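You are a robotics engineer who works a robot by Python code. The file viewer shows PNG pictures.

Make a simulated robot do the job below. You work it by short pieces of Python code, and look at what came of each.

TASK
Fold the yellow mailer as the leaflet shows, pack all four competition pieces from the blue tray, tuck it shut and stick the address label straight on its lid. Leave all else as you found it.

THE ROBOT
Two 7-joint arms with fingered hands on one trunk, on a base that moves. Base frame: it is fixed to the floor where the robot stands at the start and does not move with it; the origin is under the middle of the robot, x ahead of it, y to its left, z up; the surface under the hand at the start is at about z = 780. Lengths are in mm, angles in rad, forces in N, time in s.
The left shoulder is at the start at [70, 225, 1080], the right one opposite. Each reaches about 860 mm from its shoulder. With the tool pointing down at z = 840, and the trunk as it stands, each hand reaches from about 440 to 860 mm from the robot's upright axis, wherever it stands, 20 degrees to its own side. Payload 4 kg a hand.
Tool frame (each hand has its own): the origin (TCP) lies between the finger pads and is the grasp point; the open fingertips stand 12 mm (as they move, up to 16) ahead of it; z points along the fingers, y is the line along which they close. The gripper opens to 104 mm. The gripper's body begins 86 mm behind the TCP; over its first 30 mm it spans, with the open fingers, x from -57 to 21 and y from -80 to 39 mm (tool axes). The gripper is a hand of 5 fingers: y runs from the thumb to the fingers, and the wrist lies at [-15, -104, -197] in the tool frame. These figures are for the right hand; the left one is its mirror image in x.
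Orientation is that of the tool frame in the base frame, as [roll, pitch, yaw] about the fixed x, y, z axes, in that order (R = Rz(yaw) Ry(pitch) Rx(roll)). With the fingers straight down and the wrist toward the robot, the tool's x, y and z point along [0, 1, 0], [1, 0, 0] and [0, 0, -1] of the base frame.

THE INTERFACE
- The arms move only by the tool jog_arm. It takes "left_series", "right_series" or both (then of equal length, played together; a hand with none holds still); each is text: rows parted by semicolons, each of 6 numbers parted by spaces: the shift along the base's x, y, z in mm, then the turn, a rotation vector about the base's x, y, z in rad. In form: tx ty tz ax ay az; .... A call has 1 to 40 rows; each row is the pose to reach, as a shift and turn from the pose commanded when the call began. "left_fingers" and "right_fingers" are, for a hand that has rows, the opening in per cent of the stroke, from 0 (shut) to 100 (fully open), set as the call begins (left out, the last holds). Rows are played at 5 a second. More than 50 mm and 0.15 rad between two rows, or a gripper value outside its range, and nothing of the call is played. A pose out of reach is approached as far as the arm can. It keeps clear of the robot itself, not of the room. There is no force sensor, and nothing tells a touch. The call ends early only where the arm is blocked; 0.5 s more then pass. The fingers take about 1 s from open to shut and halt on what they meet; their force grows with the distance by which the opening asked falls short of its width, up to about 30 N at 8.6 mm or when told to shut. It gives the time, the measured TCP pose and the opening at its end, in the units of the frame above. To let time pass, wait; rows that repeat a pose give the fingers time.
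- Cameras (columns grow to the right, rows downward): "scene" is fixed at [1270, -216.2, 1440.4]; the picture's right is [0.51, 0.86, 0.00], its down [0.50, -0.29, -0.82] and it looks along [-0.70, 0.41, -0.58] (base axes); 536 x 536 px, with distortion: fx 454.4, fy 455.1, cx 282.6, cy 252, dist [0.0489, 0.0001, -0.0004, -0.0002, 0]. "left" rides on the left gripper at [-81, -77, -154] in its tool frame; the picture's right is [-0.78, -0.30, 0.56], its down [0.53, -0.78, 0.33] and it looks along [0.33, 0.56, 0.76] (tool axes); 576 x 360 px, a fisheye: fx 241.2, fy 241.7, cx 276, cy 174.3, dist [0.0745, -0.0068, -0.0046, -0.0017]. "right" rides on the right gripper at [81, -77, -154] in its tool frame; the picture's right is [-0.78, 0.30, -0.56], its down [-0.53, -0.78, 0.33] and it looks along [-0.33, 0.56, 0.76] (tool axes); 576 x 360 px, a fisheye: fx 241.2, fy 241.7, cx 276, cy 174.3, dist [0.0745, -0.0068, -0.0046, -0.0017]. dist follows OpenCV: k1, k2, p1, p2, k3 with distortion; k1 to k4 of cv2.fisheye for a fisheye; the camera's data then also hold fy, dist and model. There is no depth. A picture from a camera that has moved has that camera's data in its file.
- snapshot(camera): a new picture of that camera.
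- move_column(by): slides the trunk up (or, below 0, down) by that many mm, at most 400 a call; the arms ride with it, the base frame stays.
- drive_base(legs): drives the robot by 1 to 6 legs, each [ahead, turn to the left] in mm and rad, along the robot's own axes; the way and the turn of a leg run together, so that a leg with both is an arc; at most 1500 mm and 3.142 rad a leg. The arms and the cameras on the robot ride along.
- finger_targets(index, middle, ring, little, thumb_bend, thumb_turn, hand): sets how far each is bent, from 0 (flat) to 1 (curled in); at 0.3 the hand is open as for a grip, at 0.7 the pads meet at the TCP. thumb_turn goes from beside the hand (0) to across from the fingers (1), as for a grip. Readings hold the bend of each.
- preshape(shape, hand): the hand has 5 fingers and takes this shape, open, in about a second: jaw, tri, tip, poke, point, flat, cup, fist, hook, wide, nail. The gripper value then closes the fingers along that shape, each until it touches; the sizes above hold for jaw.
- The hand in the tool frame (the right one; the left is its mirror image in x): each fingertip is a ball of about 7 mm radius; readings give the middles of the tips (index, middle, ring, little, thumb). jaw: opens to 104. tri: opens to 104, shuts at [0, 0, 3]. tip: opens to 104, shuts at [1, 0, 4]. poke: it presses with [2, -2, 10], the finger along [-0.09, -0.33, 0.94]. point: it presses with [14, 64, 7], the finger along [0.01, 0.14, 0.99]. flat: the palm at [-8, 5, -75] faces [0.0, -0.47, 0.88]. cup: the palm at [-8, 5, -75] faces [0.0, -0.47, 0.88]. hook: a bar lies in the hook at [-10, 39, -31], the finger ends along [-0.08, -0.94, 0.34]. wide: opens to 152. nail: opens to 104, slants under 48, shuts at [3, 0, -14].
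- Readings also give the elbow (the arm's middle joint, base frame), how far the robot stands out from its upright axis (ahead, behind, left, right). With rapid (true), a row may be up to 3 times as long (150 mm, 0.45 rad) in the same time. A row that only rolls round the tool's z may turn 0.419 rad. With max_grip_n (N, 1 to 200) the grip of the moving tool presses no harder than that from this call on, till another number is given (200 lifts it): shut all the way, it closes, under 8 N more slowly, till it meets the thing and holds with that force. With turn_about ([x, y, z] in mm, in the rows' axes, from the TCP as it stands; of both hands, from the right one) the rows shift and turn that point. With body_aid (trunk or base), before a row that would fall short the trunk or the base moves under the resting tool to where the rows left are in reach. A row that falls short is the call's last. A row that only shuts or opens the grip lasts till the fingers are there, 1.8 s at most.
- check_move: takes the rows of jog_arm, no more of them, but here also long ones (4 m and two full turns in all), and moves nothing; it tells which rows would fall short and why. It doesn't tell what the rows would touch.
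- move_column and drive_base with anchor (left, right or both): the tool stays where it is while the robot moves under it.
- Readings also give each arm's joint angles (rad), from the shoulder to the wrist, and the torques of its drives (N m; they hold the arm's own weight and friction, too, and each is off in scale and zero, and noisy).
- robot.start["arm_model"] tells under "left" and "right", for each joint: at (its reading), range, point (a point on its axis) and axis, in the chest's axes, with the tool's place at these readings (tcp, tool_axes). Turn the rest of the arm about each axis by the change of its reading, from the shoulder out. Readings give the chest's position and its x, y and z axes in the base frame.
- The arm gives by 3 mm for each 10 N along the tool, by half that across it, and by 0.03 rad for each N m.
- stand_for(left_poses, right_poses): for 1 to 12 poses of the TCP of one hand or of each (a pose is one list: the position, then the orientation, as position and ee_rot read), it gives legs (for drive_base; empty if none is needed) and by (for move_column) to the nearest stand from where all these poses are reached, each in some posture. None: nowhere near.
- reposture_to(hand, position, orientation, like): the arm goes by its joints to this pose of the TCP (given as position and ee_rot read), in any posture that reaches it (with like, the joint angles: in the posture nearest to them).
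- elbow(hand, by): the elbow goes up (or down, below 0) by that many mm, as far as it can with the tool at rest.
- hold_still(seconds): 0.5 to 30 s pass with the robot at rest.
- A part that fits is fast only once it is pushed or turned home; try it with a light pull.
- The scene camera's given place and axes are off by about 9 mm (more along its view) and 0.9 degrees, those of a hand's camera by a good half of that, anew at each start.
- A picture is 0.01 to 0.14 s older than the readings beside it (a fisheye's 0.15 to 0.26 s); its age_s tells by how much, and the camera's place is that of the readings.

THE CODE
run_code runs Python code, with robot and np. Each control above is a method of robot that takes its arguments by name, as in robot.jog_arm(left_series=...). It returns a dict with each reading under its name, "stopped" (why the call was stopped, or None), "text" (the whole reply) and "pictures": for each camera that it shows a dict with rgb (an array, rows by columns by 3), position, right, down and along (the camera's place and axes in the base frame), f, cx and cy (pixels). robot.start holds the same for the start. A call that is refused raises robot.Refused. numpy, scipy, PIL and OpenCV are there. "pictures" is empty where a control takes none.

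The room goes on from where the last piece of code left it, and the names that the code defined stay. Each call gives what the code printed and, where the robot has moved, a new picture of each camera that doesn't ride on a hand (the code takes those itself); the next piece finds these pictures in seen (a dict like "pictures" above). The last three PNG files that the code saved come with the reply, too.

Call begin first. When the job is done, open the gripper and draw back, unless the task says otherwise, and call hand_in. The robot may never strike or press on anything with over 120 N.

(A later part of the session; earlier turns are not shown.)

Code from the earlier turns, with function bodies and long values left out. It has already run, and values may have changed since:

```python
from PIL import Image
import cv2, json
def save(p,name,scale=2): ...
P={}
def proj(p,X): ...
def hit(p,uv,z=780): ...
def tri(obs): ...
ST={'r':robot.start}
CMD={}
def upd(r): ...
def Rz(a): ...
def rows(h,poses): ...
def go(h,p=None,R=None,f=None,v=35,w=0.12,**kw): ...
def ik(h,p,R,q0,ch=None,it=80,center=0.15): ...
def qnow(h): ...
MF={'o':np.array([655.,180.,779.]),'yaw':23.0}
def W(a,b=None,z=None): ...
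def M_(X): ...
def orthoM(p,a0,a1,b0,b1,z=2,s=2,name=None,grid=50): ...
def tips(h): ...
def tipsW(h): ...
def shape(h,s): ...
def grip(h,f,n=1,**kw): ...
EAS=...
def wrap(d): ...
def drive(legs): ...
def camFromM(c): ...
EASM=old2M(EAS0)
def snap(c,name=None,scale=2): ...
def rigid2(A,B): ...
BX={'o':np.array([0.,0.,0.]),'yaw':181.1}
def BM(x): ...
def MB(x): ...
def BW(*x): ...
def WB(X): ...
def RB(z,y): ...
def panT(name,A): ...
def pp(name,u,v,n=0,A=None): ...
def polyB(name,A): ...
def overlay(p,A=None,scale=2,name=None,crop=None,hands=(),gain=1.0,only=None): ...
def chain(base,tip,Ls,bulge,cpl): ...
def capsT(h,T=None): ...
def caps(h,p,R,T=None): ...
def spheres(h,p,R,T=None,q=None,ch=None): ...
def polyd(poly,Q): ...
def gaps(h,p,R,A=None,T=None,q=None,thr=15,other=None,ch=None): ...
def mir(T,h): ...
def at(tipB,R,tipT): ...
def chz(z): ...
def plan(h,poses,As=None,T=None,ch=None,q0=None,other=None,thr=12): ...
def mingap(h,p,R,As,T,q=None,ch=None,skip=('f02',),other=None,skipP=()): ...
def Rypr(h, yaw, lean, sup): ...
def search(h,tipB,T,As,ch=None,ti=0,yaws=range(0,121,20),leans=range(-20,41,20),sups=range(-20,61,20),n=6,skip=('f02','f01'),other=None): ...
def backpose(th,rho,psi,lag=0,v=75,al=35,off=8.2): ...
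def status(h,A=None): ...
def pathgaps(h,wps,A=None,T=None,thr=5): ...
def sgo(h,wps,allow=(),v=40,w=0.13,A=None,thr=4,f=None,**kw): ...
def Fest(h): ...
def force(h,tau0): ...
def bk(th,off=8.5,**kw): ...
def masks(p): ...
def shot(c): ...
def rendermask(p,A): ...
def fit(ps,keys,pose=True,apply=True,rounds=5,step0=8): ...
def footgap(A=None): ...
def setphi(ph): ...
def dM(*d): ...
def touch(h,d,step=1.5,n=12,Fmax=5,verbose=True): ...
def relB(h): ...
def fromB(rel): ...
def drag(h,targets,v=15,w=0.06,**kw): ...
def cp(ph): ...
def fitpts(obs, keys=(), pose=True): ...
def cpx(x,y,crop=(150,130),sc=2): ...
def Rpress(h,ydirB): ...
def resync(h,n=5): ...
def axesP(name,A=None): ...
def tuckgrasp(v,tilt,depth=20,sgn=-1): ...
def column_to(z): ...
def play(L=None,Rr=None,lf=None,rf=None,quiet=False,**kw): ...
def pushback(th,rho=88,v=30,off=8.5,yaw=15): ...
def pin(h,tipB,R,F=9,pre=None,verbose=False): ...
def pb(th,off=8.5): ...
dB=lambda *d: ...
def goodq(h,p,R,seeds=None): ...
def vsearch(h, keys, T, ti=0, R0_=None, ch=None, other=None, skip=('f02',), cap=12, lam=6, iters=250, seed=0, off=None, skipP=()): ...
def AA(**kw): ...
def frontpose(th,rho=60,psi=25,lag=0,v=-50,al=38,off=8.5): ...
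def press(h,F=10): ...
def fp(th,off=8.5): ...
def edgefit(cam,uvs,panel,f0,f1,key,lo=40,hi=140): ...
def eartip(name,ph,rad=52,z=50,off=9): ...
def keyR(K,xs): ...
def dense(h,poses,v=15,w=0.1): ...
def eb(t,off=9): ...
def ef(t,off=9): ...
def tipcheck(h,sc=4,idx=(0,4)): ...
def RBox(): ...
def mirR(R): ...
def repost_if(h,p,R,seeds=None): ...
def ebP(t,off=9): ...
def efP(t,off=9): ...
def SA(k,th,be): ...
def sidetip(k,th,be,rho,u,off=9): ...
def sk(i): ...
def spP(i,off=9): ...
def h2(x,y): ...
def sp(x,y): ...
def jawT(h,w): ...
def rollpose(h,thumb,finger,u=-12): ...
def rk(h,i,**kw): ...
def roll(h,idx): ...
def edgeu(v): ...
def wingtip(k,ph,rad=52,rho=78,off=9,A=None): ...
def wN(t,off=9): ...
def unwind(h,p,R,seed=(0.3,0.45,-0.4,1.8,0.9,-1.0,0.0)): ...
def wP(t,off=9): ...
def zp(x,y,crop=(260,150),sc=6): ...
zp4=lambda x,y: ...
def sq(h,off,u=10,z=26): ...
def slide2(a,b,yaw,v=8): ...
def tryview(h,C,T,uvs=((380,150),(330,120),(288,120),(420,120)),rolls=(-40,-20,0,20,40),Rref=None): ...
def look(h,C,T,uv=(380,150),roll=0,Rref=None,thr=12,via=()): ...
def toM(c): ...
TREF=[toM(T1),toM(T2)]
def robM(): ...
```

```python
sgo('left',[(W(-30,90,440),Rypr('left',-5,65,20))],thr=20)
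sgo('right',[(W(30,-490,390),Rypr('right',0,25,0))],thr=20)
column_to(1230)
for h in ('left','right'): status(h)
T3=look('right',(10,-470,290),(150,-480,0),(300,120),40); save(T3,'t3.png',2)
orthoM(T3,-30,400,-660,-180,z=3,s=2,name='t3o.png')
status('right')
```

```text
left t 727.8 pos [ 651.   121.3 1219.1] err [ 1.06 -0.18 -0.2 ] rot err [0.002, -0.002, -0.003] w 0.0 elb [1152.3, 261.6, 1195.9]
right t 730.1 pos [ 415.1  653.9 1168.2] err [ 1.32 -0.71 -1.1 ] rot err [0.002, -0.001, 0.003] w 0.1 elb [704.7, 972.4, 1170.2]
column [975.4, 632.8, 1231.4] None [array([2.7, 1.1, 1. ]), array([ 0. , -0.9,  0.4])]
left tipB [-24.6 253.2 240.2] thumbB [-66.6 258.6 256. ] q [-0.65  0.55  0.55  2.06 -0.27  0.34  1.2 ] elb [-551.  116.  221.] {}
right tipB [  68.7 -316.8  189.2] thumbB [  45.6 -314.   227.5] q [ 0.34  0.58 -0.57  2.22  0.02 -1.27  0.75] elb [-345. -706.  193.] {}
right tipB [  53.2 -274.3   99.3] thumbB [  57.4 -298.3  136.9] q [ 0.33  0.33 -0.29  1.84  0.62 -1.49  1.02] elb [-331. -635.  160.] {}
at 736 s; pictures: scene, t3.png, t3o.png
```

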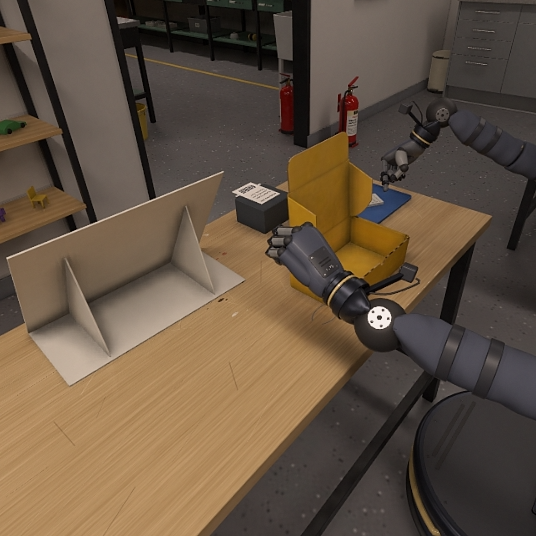

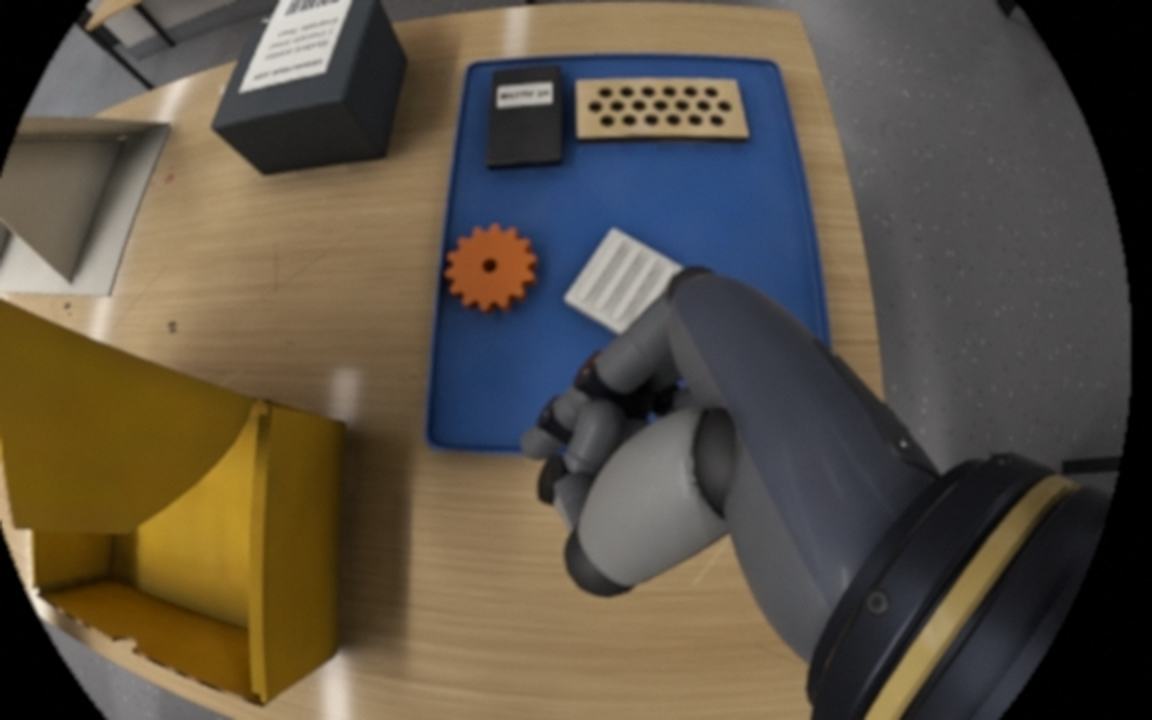

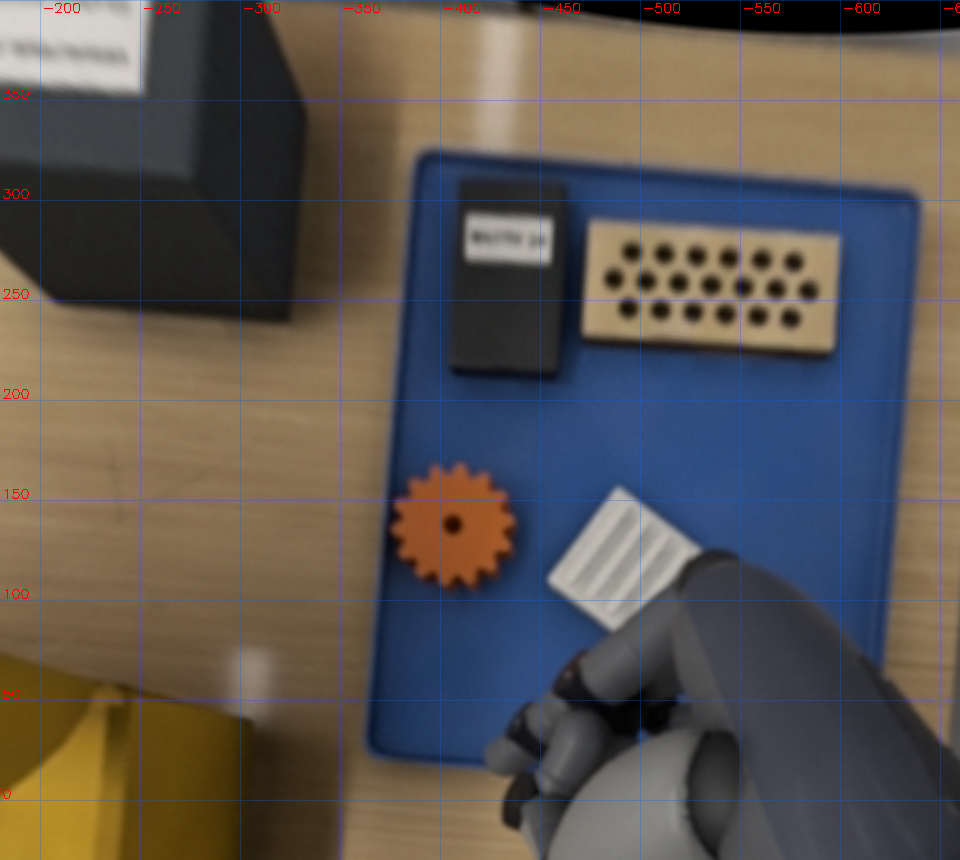

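```python
def reg2(v,refM,LMs,z=3,rad=22,half=16,apply=True,box=(-150,420,-680,60)):
    global EAS
    a0,a1,b0,b1=box; s=2
    g=lambda im: im.astype(np.float32)
    Fr=g(orthoM(camFromM(refM),a0,a1,b0,b1,z,s,grid=0)); F=g(orthoM(v,a0,a1,b0,b1,z,s,grid=0))
    A=[];B=[]
    for a,b in LMs:
        u=int((b1-b)*s); w=int((a1-a)*s); hh=half*s; rr=rad*s
        res=cv2.matchTemplate(F[w-hh-rr:w+hh+rr+1,u-hh-rr:u+hh+rr+1],Fr[w-hh:w+hh+1,u-hh:u+hh+1],cv2.TM_CCOEFF_NORMED)
        _,mx,_,loc=cv2.minMaxLoc(res); print((a,b),round(mx,2),-(loc[1]-rr)/s,-(loc[0]-rr)/s)
        if mx>0.8: A.append((a,b)); B.append((a-(loc[1]-rr)/s,b-(loc[0]-rr)/s))
    A=np.array(A,float);B=np.array(B,float); th,t,e=rigid2(A,B); print('reg',len(A),th,t,e.round(1))
    if apply: MF['o']=W(t[0],t[1],0); MF['yaw']+=th; EAS=W(EASM)
reg2(T3,TREF[0],[(28,-358),(328,-380),(310,-628),(143,-397),(235,-585),(220,-398),(115,-447),(245,-315),(170,-15),(160,-480)])
print(robM())
T4=look('right',(130,-470,270),(200,-480,0),(300,120),40); save(T4,'t4.png',2)
T5=look('right',(60,-600,250),(180,-480,0),(300,110),20); save(T5,'t5.png',2)
orthoM(T4,-30,400,-660,-180,z=3,s=2,name='t4o.png')
```

```text
(28, -358) 0.99 -6.0 -8.0
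(328, -380) 1.0 -4.5 -9.5
(310, -628) 1.0 -6.0 -10.0
(143, -397) 0.99 -5.5 -9.0
(235, -585) 1.0 -6.5 -9.5
(220, -398) 0.99 -5.5 -9.5
(115, -447) 1.0 -6.0 -8.5
(245, -315) 1.0 -4.5 -9.0
(170, -15) 0.84 -3.0 -8.5
(160, -480) 1.0 -6.0 -9.0
reg 10 -0.3222772449012829 [-3.1  -7.96] [0.9 0.8 0.7 0.3 0.3 0.4 0.4 0.5 0.5 0.3]
[-492.19 -287.68   -3.54]
at 739 s; pictures: scene, t4.png, t5.png, t4o.png
```

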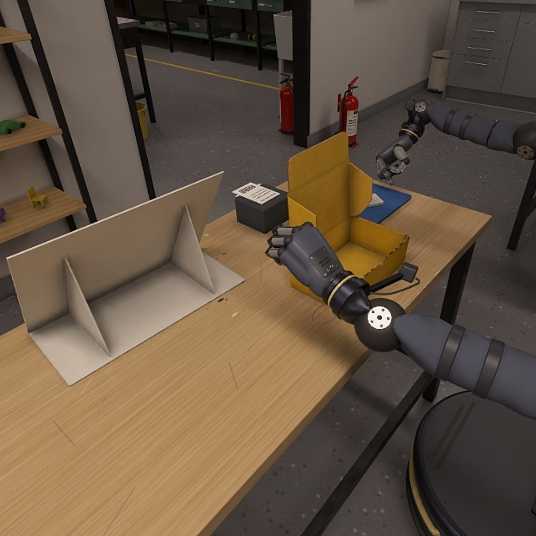

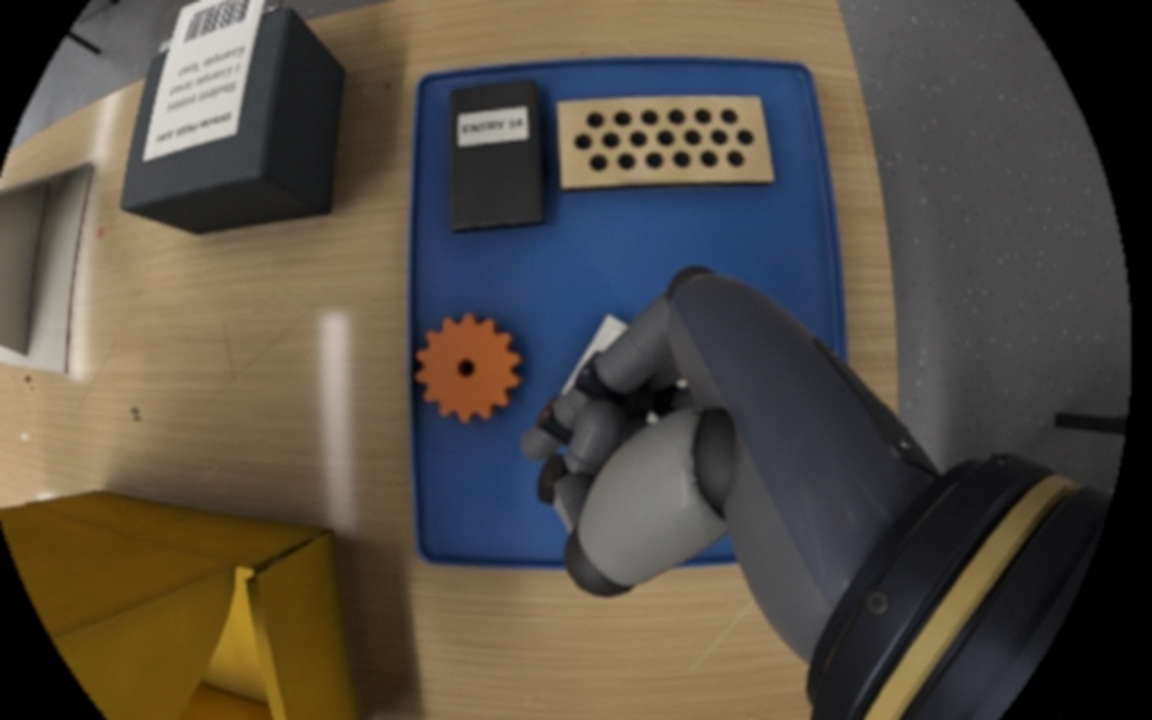

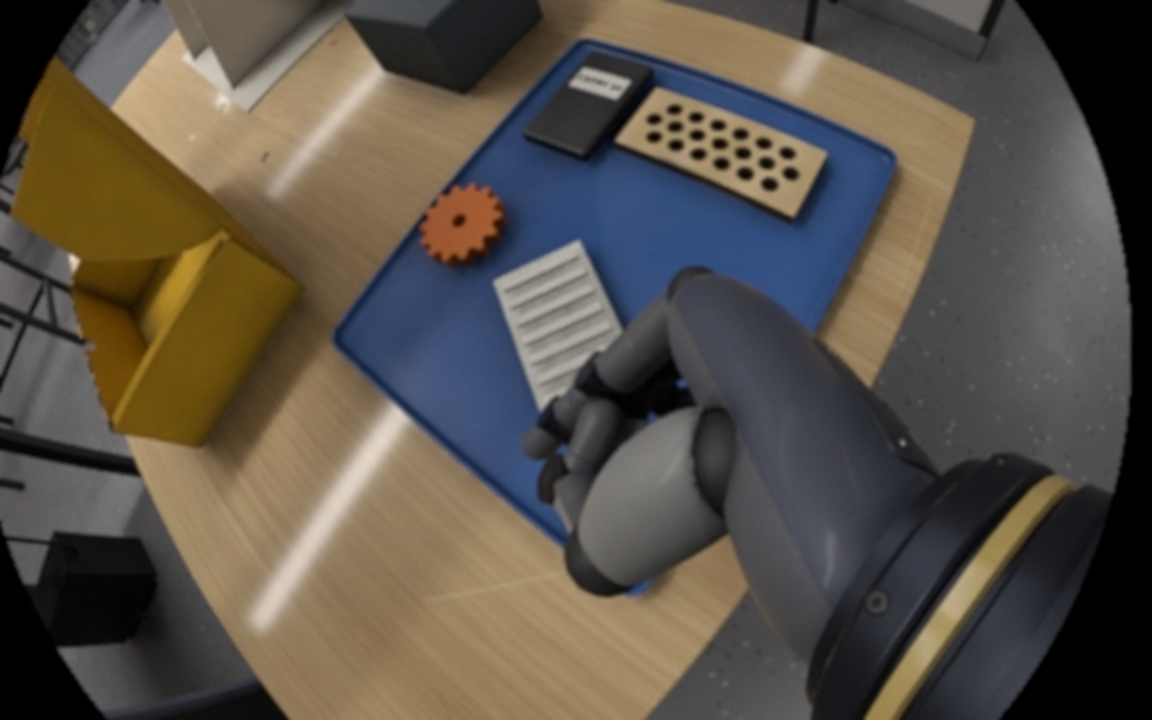

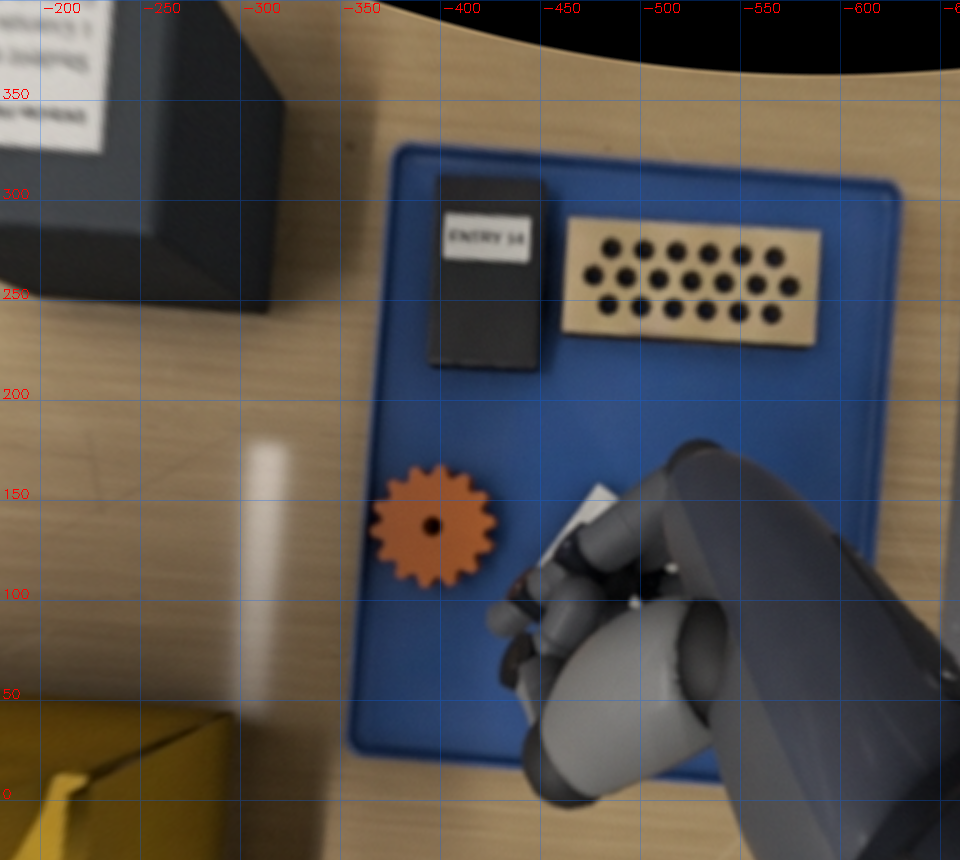

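```python
def sweep(views,a0,a1,b0,b1,zs=np.arange(-4,32,1.0)):
    out=[]
    for z in zs:
        ims=[orthoM(v,a0,a1,b0,b1,z,2,grid=0).astype(float) for v in views]
        ims=[(i-i.mean((0,1)))/i.std() for i in ims]
        out.append(np.mean([(ims[i]*ims[j]).mean() for i in range(len(ims)) for j in range(i)]))
    i=int(np.argmax(out)); return zs[i],round(out[i],3)
T1w=camFromM(TREF[0]); T2w=camFromM(TREF[1])
regs={'gear':(112,165,-420,-372),'plate':(240,280,-580,-470),'case':(262,300,-448,-398),'block':(115,150,-495,-465),'trayNL':(15,45,-372,-345),'trayFR':(290,320,-635,-605),'blkfoot':(235,255,-322,-300)}
for k,r in regs.items():
    print(k,[sweep(vs,*r) for vs in ([T3,T4],[T3,T5],[T4,T5],[T1w,T2w],[T2w,T5])])
```

```text
gear [(np.float64(24.0), np.float64(0.466)), (np.float64(16.0), np.float64(0.343)), (np.float64(15.0), np.float64(0.34)), (np.float64(26.0), np.float64(0.459)), (np.float64(16.0), np.float64(0.323))]
plate [(np.float64(13.0), np.float64(0.826)), (np.float64(12.0), np.float64(0.821)), (np.float64(11.0), np.float64(0.852)), (np.float64(15.0), np.float64(0.808)), (np.float64(13.0), np.float64(0.827))]
case [(np.float64(16.0), np.float64(0.984)), (np.float64(14.0), np.float64(0.979)), (np.float64(13.0), np.float64(0.987)), (np.float64(17.0), np.float64(0.99)), (np.float64(15.0), np.float64(0.992))]
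block [(np.float64(6.0), np.float64(0.232)), (np.float64(14.0), np.float64(0.905)), (np.float64(10.0), np.float64(0.297)), (np.float64(19.0), np.float64(0.781)), (np.float64(16.0), np.float64(0.652))]
trayNL [(np.float64(10.0), np.float64(0.944)), (np.float64(7.0), np.float64(0.927)), (np.float64(7.0), np.float64(0.928)), (np.float64(31.0), np.float64(0.08)), (np.float64(-4.0), np.float64(0.304))]
trayFR [(np.float64(7.0), np.float64(0.989)), (np.float64(7.0), np.float64(0.97)), (np.float64(7.0), np.float64(0.981)), (np.float64(7.0), np.float64(0.987)), (np.float64(7.0), np.float64(0.969))]
blkfoot [(np.float64(5.0), np.float64(0.918)), (np.float64(5.0), np.float64(0.917)), (np.float64(4.0), np.float64(0.921)), (np.float64(6.0), np.float64(0.9)), (np.float64(3.0), np.float64(0.899))]
at 739 s; pictures: none, as the robot has not moved
```

```python
sgo('right',[(W(90,-490,130),Rypr('right',0,0,0))],thr=12)
TT={}
for sh in ('tri','jaw'):
    shape('right',sh)
    for f in (100,75,65,55,50):
        r=grip('right',f,3); TT[(sh,f)]=tips('right').copy(); print(sh,f,r['right_width'],np.round(tips('right'),1).tolist(),r['right_bend'])
    if sh=='tri': snap('right','tri.png')
```

```text
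right t 741.1 pos [361.  645.2 909.2] err [ 1.33 -0.73 -0.1 ] rot err [0.002, 0.004, -0.0] w 0.1 elb [645.3, 900.9, 979.6]
tri 100 101.9 [[8.8, 58.2, 3.5], [-8.4, 59.5, 3.7], [-25.1, -7.4, -55.2], [-36.0, -9.1, -62.8], [-0.5, -59.6, 0.4]] [0.31, 0.3, 0.95, 0.96, 0.3, 0.97]
tri 75 77.9 [[8.9, 46.1, 3.6], [-7.9, 46.1, 3.9], [-25.1, -7.4, -55.2], [-36.0, -9.1, -62.8], [-0.2, -46.9, 3.6]] [0.4, 0.4, 0.95, 0.96, 0.4, 0.99]
tri 65 67.3 [[9.3, 40.8, 3.7], [-8.5, 40.5, 3.7], [-25.1, -7.4, -55.2], [-36.0, -9.1, -62.8], [-0.6, -41.8, 3.9]] [0.44, 0.44, 0.95, 0.96, 0.44, 0.99]
tri 55 56.8 [[9.1, 35.0, 3.5], [-9.4, 35.5, 4.2], [-25.1, -7.4, -55.2], [-36.7, -7.3, -61.1], [-0.5, -35.6, 3.6]] [0.48, 0.48, 0.95, 0.96, 0.48, 1.0]
tri 50 52.3 [[8.6, 33.0, 4.2], [-9.3, 34.0, 4.3], [-25.1, -7.4, -55.2], [-36.3, -9.5, -62.4], [0.2, -33.8, 2.7]] [0.5, 0.5, 0.95, 0.96, 0.5, 1.0]
jaw 100 96.6 [[5.5, 59.0, 3.0], [-10.6, 59.1, 4.2], [-26.7, 59.1, 0.1], [-42.4, 53.2, -17.6], [0.3, -59.3, 2.2]] [0.31, 0.3, 0.3, 0.34, 0.34, 0.98]
jaw 75 75.8 [[5.4, 45.1, 4.1], [-11.5, 46.4, 4.2], [-26.9, 46.4, -0.5], [-42.5, 47.6, -14.5], [-0.1, -46.6, 3.3]] [0.41, 0.4, 0.4, 0.4, 0.41, 0.99]
jaw 65 66.3 [[6.8, 40.5, 4.2], [-10.6, 40.9, 3.9], [-27.1, 41.9, 0.5], [-42.9, 43.3, -13.1], [-0.3, -41.3, 2.8]] [0.44, 0.44, 0.44, 0.44, 0.45, 0.99]
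jaw 55 56.1 [[5.6, 36.2, 4.3], [-11.5, 34.7, 4.1], [-27.2, 37.4, -0.4], [-43.1, 38.2, -12.1], [-0.3, -36.3, 3.7]] [0.48, 0.48, 0.47, 0.48, 0.49, 1.0]
jaw 50 52.2 [[5.4, 32.3, 4.0], [-11.0, 32.5, 4.5], [-27.0, 33.7, -0.1], [-43.4, 36.2, -12.4], [0.1, -33.2, 3.2]] [0.5, 0.5, 0.5, 0.5, 0.5, 1.0]
at 754 s; pictures: scene, tri.png
```

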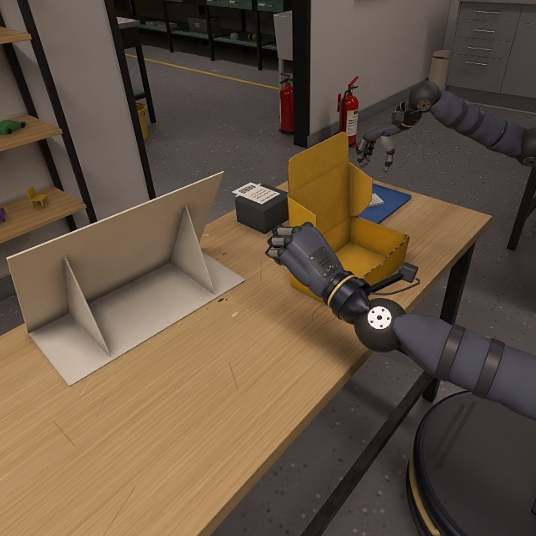

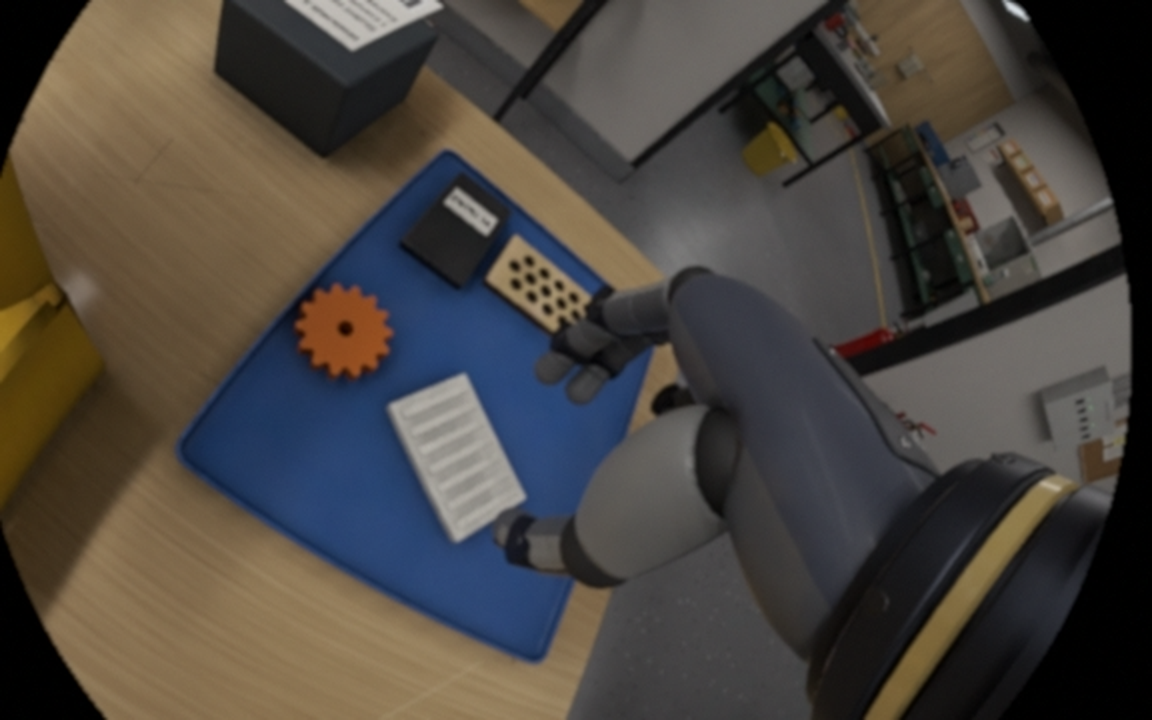

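```python
T6=P['right']
def px2(*a): return np.array(a,float)/2-0.25
def rect(c,pts,z):
    X=M_(hit(c,np.array(pts,float)/2-0.25,779.3+z))[:,:2]; e=[X[(i+1)%4]-X[i] for i in range(4)]
    print(X.round(1).tolist(),'centre',X.mean(0).round(1),'sides',[round(float(np.linalg.norm(x)),1) for x in e],'dirs',[round(float(np.degrees(np.arctan2(x[1],x[0]))),1) for x in e]); return X
rect(T6,[(388,407),(464,373),(527,497),(456,543)],14)
rect(T4,[(561,187),(556,101),(760,96),(774,180)],11)
rect(T4,[(452,228),(452,88),(536,81),(541,221)],13)
print('gear',M_(hit(T4,[px2(466,368)],779.3+15)),M_(hit(T6,[px2(346,329)],779.3+15)),M_(tri([(T4,px2(466,368)),(T6,px2(346,329)),(T3,px2(489,265)),(T5,px2(459,220))])[0]))
shape('right','tri'); grip('right',70,3)
Tt=tips('right').copy()
for u,v,yaw,lean in [(0,48,0,0),(0,-48,0,0),(0,-30,0,0),(0,60,0,0),(-8,48,0,0),(8,48,0,0),(-8,-48,0,0),(8,-48,0,0)]:
    R=Rypr('right',yaw-3,lean,0); p=BW(u,v,16); q,e,pts,m=ik('right',p,R,qnow('right'))
    print(u,v,round(e,1),round(m,2),gaps('right',p,R,None,Tt,q,15), robot.check_move(right_series=rows('right',[(p+[0,0,110],R),(p,R)]))['text'][:150])
```

```text
[[110.4, -445.4], [156.7, -477.9], [104.1, -551.0], [57.8, -517.2]] centre [ 107.2 -497.9] sides [56.6, 90.1, 57.3, 89.0] dirs [-35.0, -125.7, 143.9, 53.8]
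[[232.0, -460.9], [287.4, -463.8], [280.3, -587.0], [225.2, -583.8]] centre [ 256.2 -523.9] sides [55.5, 123.4, 55.2, 123.0] dirs [-3.0, -93.3, 176.7, 86.9]
[[216.0, -397.2], [307.1, -401.8], [302.0, -453.4], [212.8, -447.9]] centre [ 259.5 -425.1] sides [91.2, 51.9, 89.4, 50.8] dirs [-2.9, -95.6, 176.5, 86.4]
gear [[ 136.53 -399.3    15.  ]] [[ 137.64 -400.32   15.  ]] [ 137.33 -400.16   15.62]
0 48 0.0 0.13 {'floor': ('f02', 1.9), 'back': ('f10', 9.6), 'table': ('f02', 4.3)} every row is in reach
right fingertips at the last pose, as now bent (base frame): [[535.0, 305.0, 791.0], [531.0, 322.0, 791.0], [575.0, 350.0, 850.0
0 -48 0.0 0.35 {'floor': ('f02', 1.9), 'back': ('f10', 9.6), 'spineN': ('f30', 14.1), 'innerN': ('f30', 14.1), 'wingN': ('palm', 0.6), 'table': ('f02', 4.3)} every row is in reach
right fingertips at the last pose, as now bent (base frame): [[511.0, 398.0, 791.0], [507.0, 415.0, 791.0], [551.0, 443.0, 850.0
0 -30 0.0 0.32 {'floor': ('f02', 1.9), 'back': ('f10', 9.6), 'table': ('f02', 4.3)} every row is in reach
right fingertips at the last pose, as now bent (base frame): [[516.0, 381.0, 791.0], [511.0, 397.0, 791.0], [556.0, 425.0, 850.0
0 60 0.0 0.09 {'floor': ('f02', 1.9), 'back': ('f10', 9.6), 'table': ('f02', 4.3)} right hand would fall short: row 2 (row 2: the arm would meet the robot's body; short by 12.0 mm and 0.0 rad; the last pose is in reach with the trunk
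-8 48 0.0 0.13 {'floor': ('f02', 1.9), 'table': ('f02', 4.3)} every row is in reach
right fingertips at the last pose, as now bent (base frame): [[543.0, 307.0, 791.0], [539.0, 324.0, 791.0], [583.0, 352.0, 850.0
8 48 0.0 0.12 {'floor': ('f02', 1.9), 'back': ('f10', 1.6), 'lid': ('f10', 11.7), 'table': ('f02', 4.3)} every row is in reach
right fingertips at the last pose, as now bent (base frame): [[528.0, 303.0, 791.0], [523.0, 320.0, 791.0], [568.0, 348.0, 850.0
-8 -48 0.0 0.35 {'floor': ('f02', 1.9), 'spineN': ('f30', 14.1), 'innerN': ('f30', 14.1), 'wingN': ('palm', 4.7), 'table': ('f02', 4.3)} every row is in reach
right fingertips at the last pose, as now bent (base frame): [[519.0, 400.0, 791.0], [515.0, 417.0, 791.0], [559.0, 445.0, 850.0
8 -48 0.0 0.35 {'floor': ('f02', 1.9), 'back': ('f10', 1.6), 'lid': ('f10', 11.7), 'spineN': ('f30', 14.1), 'innerN': ('f30', 14.1), 'wingN': ('palm', -1.7), 'table': ('f02', 4.3)} every row is in reach
right fingertips at the last pose, as now bent (base frame): [[503.0, 396.0, 791.0], [499.0, 413.0, 791.0], [543.0, 441.0, 850.0
at 756 s; pictures: scene
```

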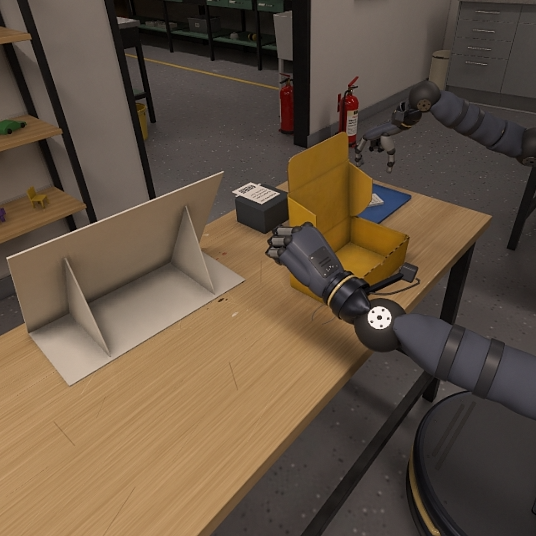

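```python
IT={'plate':dict(c=(256.2,-523.9),yaw=-3.2,L=123,Wd=55.3,top=11),'case':dict(c=(259.5,-425.1),yaw=86,L=90.3,Wd=51.4,top=13.5),'block':dict(c=(107.2,-497.9),yaw=-35.7,L=89.5,Wd=57,top=14.5),'gear':dict(c=(137.3,-400),yaw=25,L=60,Wd=60,top=15.5)}
def itpose(k,z,dx=0):
    it=IT[k]; R=Rypr('right',it['yaw'],0,0); return W(*it['c'],z)+R[:,0]*dx,R
def itov(c,name,keys=None,scale=2):
    im=np.ascontiguousarray(np.array(Image.fromarray(c['rgb']).resize((c['rgb'].shape[1]*scale,c['rgb'].shape[0]*scale),Image.LANCZOS)))
    for k in keys or IT:
        it=IT[k]; R=Rz(it['yaw'])
        if k=='gear': Q=np.array([[30*np.cos(t),30*np.sin(t),0] for t in np.linspace(0,2*np.pi,24,endpoint=False)])
        else: Q=np.array([[sx*it['Wd']/2,sy*it['L']/2,0] for sx,sy in ((1,1),(1,-1),(-1,-1),(-1,1))])
        Q=W(Q@R.T+[*it['c'],it['top']])
        for i in range(len(Q)):
            uv=proj(c,np.linspace(Q[i],Q[(i+1)%len(Q)],6)); cv2.polylines(im,[((uv+0.5)*scale*8-4).astype(np.int32)],False,(0,255,0),1,cv2.LINE_AA,3)
    for t in tipsW('right')[[0,1,4]]:
        uv=(proj(c,t)[0]+0.5)*scale-0.5; cv2.circle(im,tuple(int(x) for x in uv),3,(255,0,0),-1)
    Image.fromarray(im).save(name)
for k in IT:
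    p,R=itpose(k,15); q,e,pts,m=ik('right',p,R,qnow('right')); print(k,round(e,1),round(m,2),gaps('right',p,R,None,Tt,q,25),robot.check_move(right_series=rows('right',[(p+[0,0,100],R),(p,R)]))['text'][:120])
p,R=itpose('plate',40,dx=0)
sgo('right',[(p+[0,0,50],R),(p,R)],thr=8)
robot.hold_still(seconds=0.5)
c=snap('right'); itov(c,'c.png')
```

```text
plate 0.0 0.39 {'table': ('f02', 3.3)} every row is in reach
right fingertips at the last pose, as now bent (base frame): [[152.0, 608.0, 790.0], [148.0, 625.0
case 108.4 0.36 {'table': ('f02', 3.3)} right hand would fall short: row 1, 2 (row 1: the arm is stretched; short by 43.0 mm and 0.349 rad; no clear posture rea
block 0.0 0.57 {'table': ('f02', 3.3)} every row is in reach
right fingertips at the last pose, as now bent (base frame): [[298.0, 653.0, 790.0], [304.0, 669.0
gear 0.0 0.66 {'table': ('f02', 3.3)} every row is in reach
right fingertips at the last pose, as now bent (base frame): [[317.0, 510.0, 790.0], [305.0, 522.0
right t 758.1 pos [191.7 627.5 819.7] err [ 0.68 -0.3   0.4 ] rot err [0.003, -0.002, 0.005] w 71.8 elb [570.2, 786.6, 1063.8]
at 759 s; pictures: scene, c.png
```

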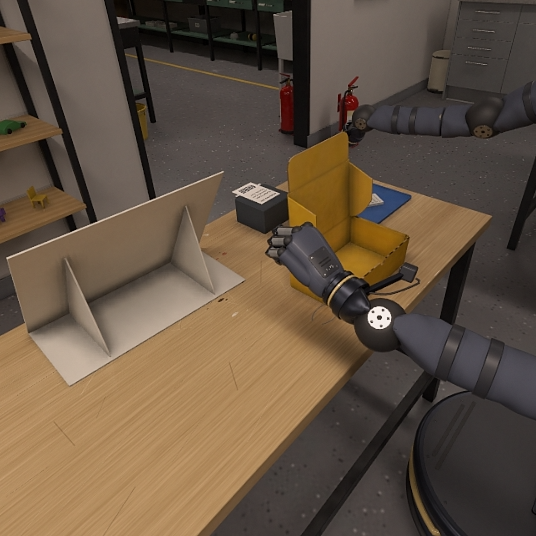

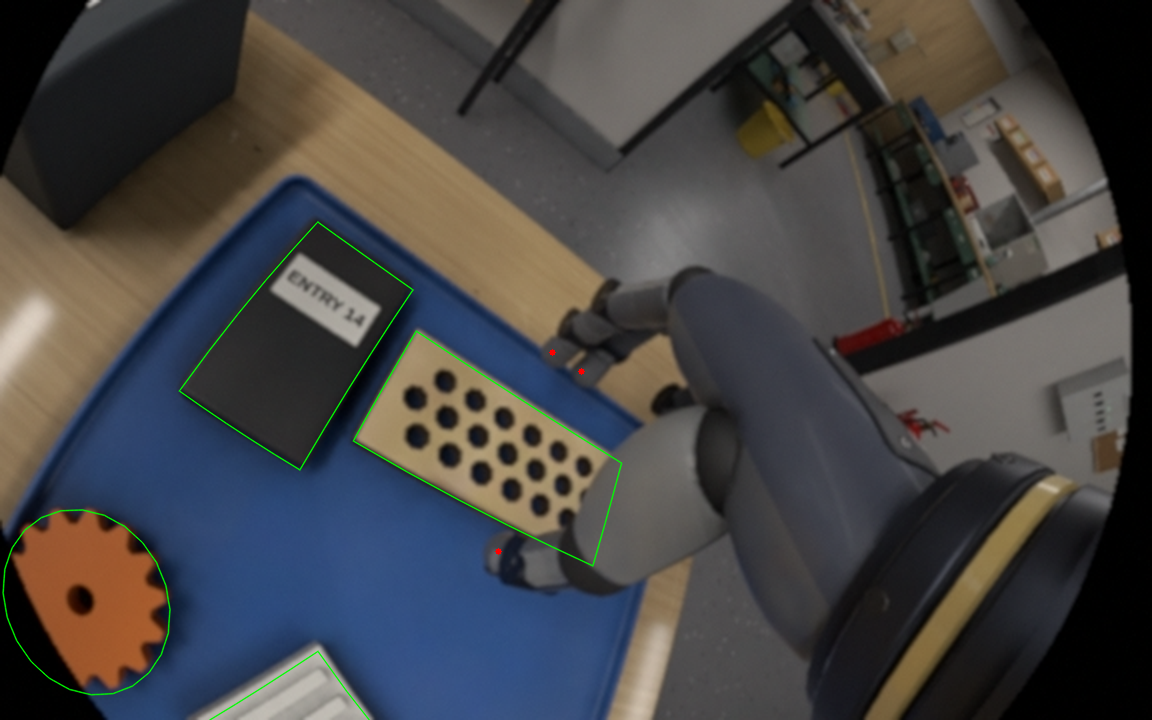

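```python
grip('right',64,2)
p,R=itpose('plate',21); p=p+dM(0.5,0,0)
go('right',p,R,v=6)
touch('right',(0,0,-1),step=1.2,n=10,Fmax=3.5)
print(M_(tipsW('right')).round(1))
c=snap('right'); itov(c,'c.png')
```

```text
right t 760.7 pos [190.8 628.1 799.6] err [ 0.26  0.45 -0.7 ] rot err [0.003, -0.001, 0.005] w 66.4 elb [573.0, 778.5, 1067.6]
0 cmdM [ 256.7 -523.9   19.8] F [ 0.5  0.3 -0.5] dtips [0. 0. 0. 0. 0.]
1 cmdM [ 256.7 -523.9   18.6] F [ 0.2  0.3 -0.8] dtips [0. 0. 0. 0. 0.]
2 cmdM [ 256.7 -523.9   17.4] F [ 0.5  0.1 -0.8] dtips [0. 0. 0. 0. 0.]
3 cmdM [ 256.7 -523.9   16.2] F [-0.1 -0.1  1. ] dtips [0.  0.7 0.  0.  0. ]
4 cmdM [ 256.7 -523.9   15. ] F [1.4 0.3 1.9] dtips [0. 1. 0. 0. 0.]
5 cmdM [ 256.7 -523.9   13.8] F [0.7 0.7 5. ] dtips [0.  0.7 0.  0.  0. ]
[[ 298.4 -515.9   11.2]
 [ 297.5 -533.7   11.6]
 [ 249.  -547.    70.6]
 [ 247.5 -559.    76. ]
 [ 217.6 -520.6   12.3]]
at 764 s; pictures: scene, c.png
```

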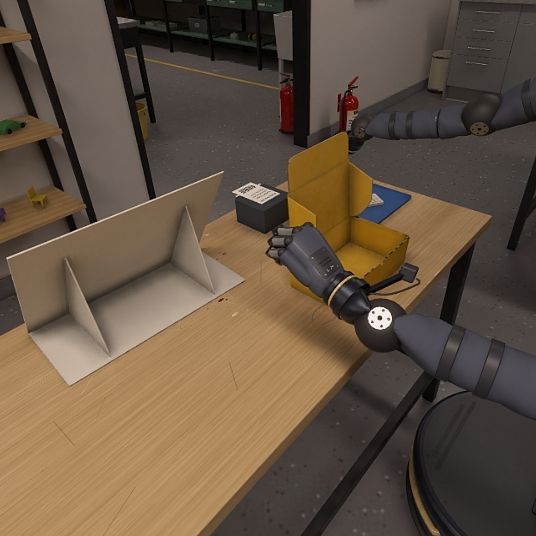

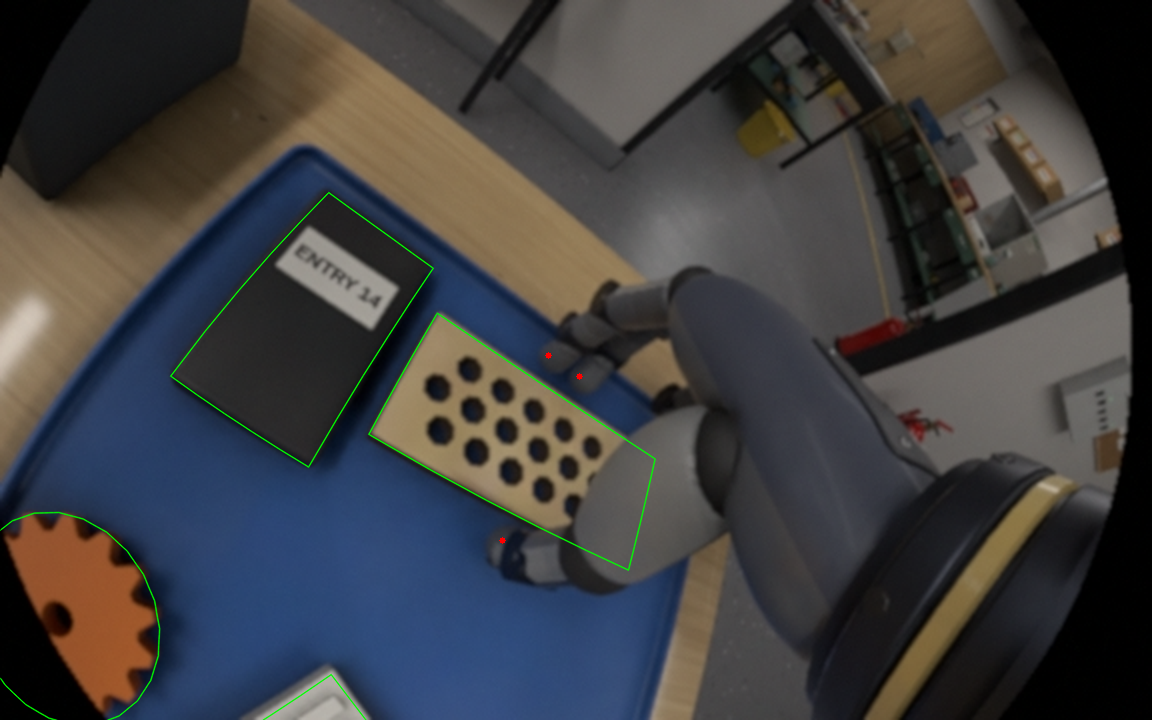

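```python
go('right',CMD['right'][0]+[0,0,1.4],quiet=True)
r=grip('right',0,1,max_grip_n=12); r=grip('right',0,3); print(r['right_width'],np.round(tips('right'),1).tolist())
r=go('right',CMD['right'][0]+[0,0,25],v=4); print(r['right_width'])
robot.hold_still(seconds=0.5)
c=snap('right'); itov(c,'c.png')
```

```text
47.0 [[9.0, 29.9, 3.6], [-8.2, 29.5, 4.2], [-25.0, -8.8, -60.4], [-36.0, -7.9, -67.2], [-0.1, -34.5, 3.6]]
right t 767.8 pos [192.1 627.7 819.2] err [ 1.56  0.05 -0.3 ] rot err [0.004, -0.001, 0.005] w 47.1 elb [571.7, 787.4, 1062.5]
47.1
at 768 s; pictures: scene, c.png
```

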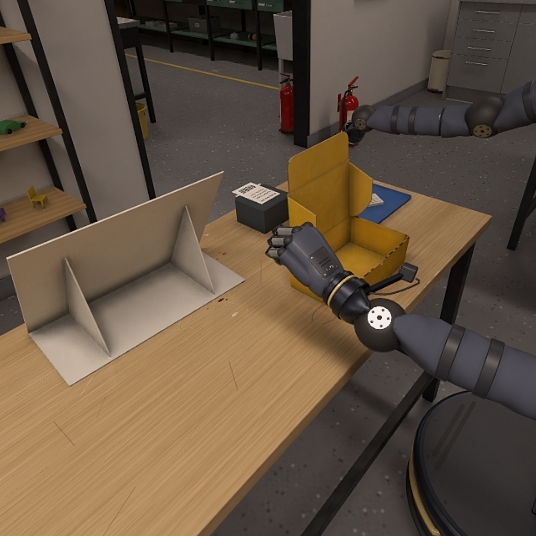

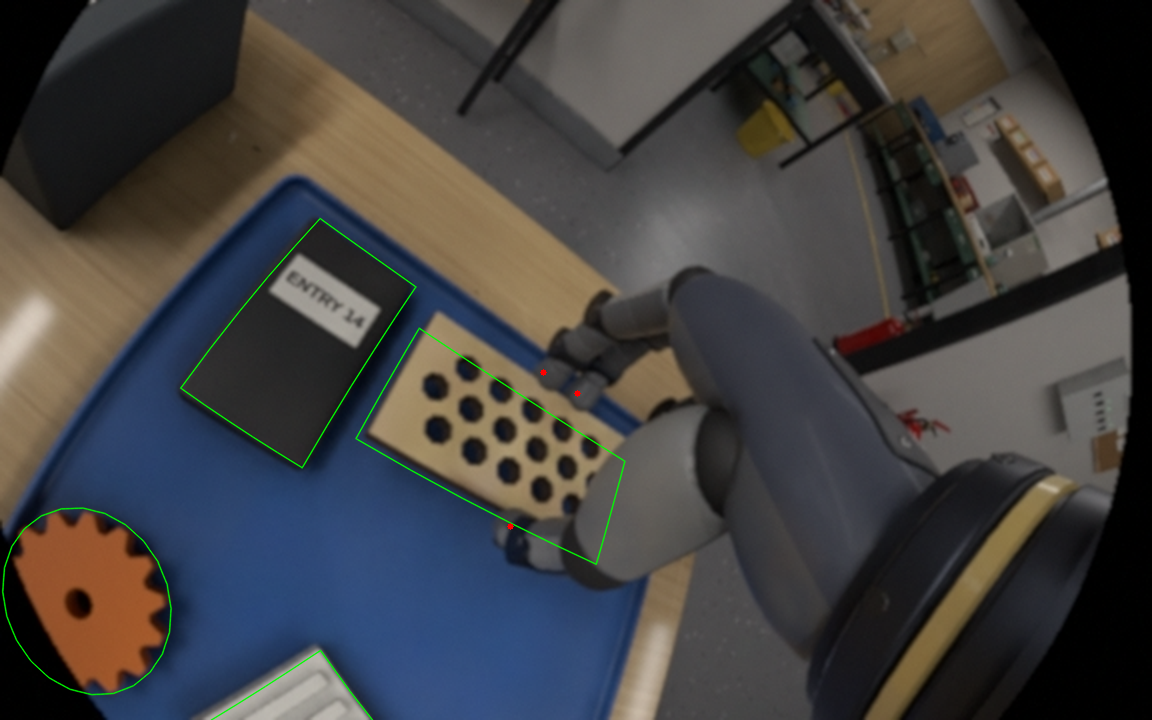

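```python
c0=c; r=upd(robot.hold_still(seconds=3)); c1=snap('right'); print(r['right_width'])
def shiftpx(c0,c1,box):
    x0,y0,x1,y1=box; a=cv2.resize(c0['rgb'],None,fx=4,fy=4,interpolation=cv2.INTER_CUBIC); b=cv2.resize(c1['rgb'],None,fx=4,fy=4,interpolation=cv2.INTER_CUBIC)
    res=cv2.matchTemplate(b[4*y0-40:4*y1+40,4*x0-40:4*x1+40],a[4*y0:4*y1,4*x0:4*x1],cv2.TM_CCOEFF_NORMED); _,mx,_,loc=cv2.minMaxLoc(res); return (np.array(loc)-40)/4,round(mx,2)
print(shiftpx(c0,c1,(210,185,260,235)))
Tg=tips('right').copy()
RBx=lambda yaw=0,lean=0: Rypr('right',BX['yaw']-360*(BX['yaw']>180)+yaw,lean,0)
def plan_in(u,v,z,yaw=0,zc=112):
    R=RBx(yaw)
    return [(BW(-50,-215,zc),RBx(0)),(BW(-55,-110,zc),RBx(yaw/2)),(BW(-45,v,zc),R),(BW(u-6,v,zc-12),R),(BW(u,v,z+30),R),(BW(u,v,z),R)]
for u in (-25,-15,-5,0): print(u,gaps('right',BW(u,-30,17),RBx(),None,TT[('tri',65)],None,15))
wps=[(W(200,-520,50),CMD['right'][1]),(W(40,-470,100),RBx())]+plan_in(-5,-32,19)
print(pathgaps('right',wps,thr=25))
print(robot.check_move(right_series=rows('right',wps))['text'][:600])
```

```text
47.1
(array([0.25, 1.  ]), 0.99)
-25 {'floor': ('t2', 3.2), 'front': ('t2', 2.9), 'table': ('t2', 5.6)}
-15 {'floor': ('t2', 3.2), 'front': ('t2', 12.9), 'table': ('t2', 5.6)}
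-5 {'floor': ('t2', 3.2), 'back': ('f10', 14.3), 'table': ('t2', 5.6)}
0 {'floor': ('t2', 3.2), 'back': ('f10', 9.3), 'table': ('t2', 5.6)}
{'sideN': ('f02', 20.4), 'spineN': ('f02', 20.2), 'wingN': ('f10', 5.3), 'front': ('t2', 20.7), 'fearN': ('f02', 24.1), 'innerN': ('f02', 20.3), 'lid': ('f10', 22.3), 'back': ('f10', 20.8), 'floor': ('f02', 5.2), 'table': ('f02', 7.6)}
every row is in reach
right fingertips at the last pose, as now bent (base frame): [[534.0, 387.0, 794.0], [528.0, 404.0, 794.0], [557.0, 428.0, 864.0], [555.0, 440.0, 869.0], [592.0, 413.0, 795.0]]
at 771 s; pictures: scene
```

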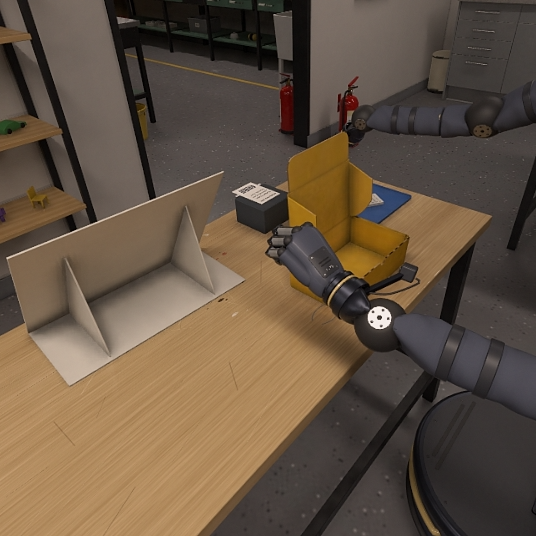

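```python
go('right',CMD['right'][0]-[0,0,13],v=4); robot.hold_still(seconds=0.5)
cs=[]
for k in range(3):
    c2=snap('right'); cs.append(c2); print(ST['r']['t'] if 't' in ST['r'] else '',shiftpx(c0,c2,(210,185,240,225)),shiftpx(c0,c2,(262,200,290,250)),ST['r']['right_width']); upd(robot.hold_still(seconds=2))
Image.fromarray(np.hstack([np.array(Image.fromarray(x['rgb']).crop((170,140,340,300)).resize((680,640),Image.LANCZOS)) for x in (c0,cs[-1])])).save('z.png')
```

```text
right t 772.6 pos [190.4 626.6 805.2] err [-0.14 -1.05 -1.3 ] rot err [0.002, -0.001, 0.005] w 47.1 elb [574.9, 777.8, 1067.1]
772.6 (array([0., 1.]), 0.99) (array([0.25, 0.25]), 1.0) 47.1
775.1 (array([0.  , 0.25]), 1.0) (array([0.  , 0.25]), 1.0) 47.1
777.1 (array([0.  , 0.25]), 1.0) (array([0.  , 0.25]), 1.0) 47.1
at 779 s; pictures: scene, z.png
```

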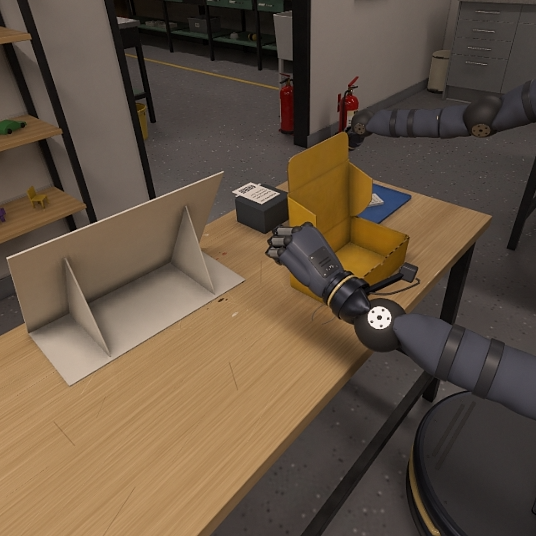

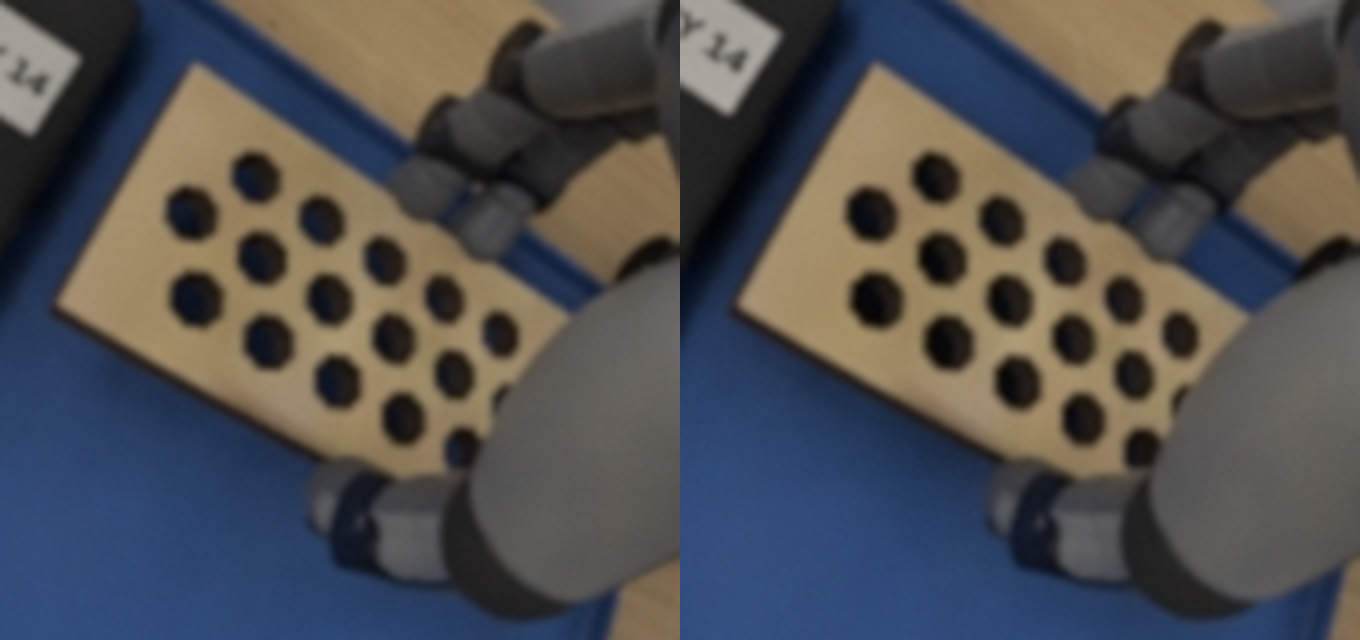

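```python
def plan_in(u,v,z,yaw=0,zc=112):
    R=RBx(yaw)
    return [(BW(-60,-215,zc),RBx(0)),(BW(-63,-110,zc),RBx(yaw/2)),(BW(-50,max(v,-20),zc),R),(BW(u-6,v,zc-12),R),(BW(u,v,z+30),R),(BW(u,v,z),R)]
R=CMD['right'][1]
sgo('right',[(W(256,-524,45),R),(W(200,-520,55),R),(W(40,-470,95),RBx())]+plan_in(-5,-30,30),thr=5,v=18)
robot.hold_still(seconds=0.5)
c=snap('right'); overlay(c,name='c.png',only=['floor','front','back','innerN','innerP','wingN'],gain=1.3); print(ST['r']['right_width'])
s=shot('scene'); overlay(s,name='o.png',crop=(240,100,460,340),scale=4)
```

```text
right t 788.7 pos [559.5 400.9 809.3] err [ 0.24 -0.77  0.  ] rot err [0.004, -0.001, 0.002] w 47.2 elb [631.2, 751.6, 999.8]
47.2
at 789 s; pictures: scene, c.png, o.png
```

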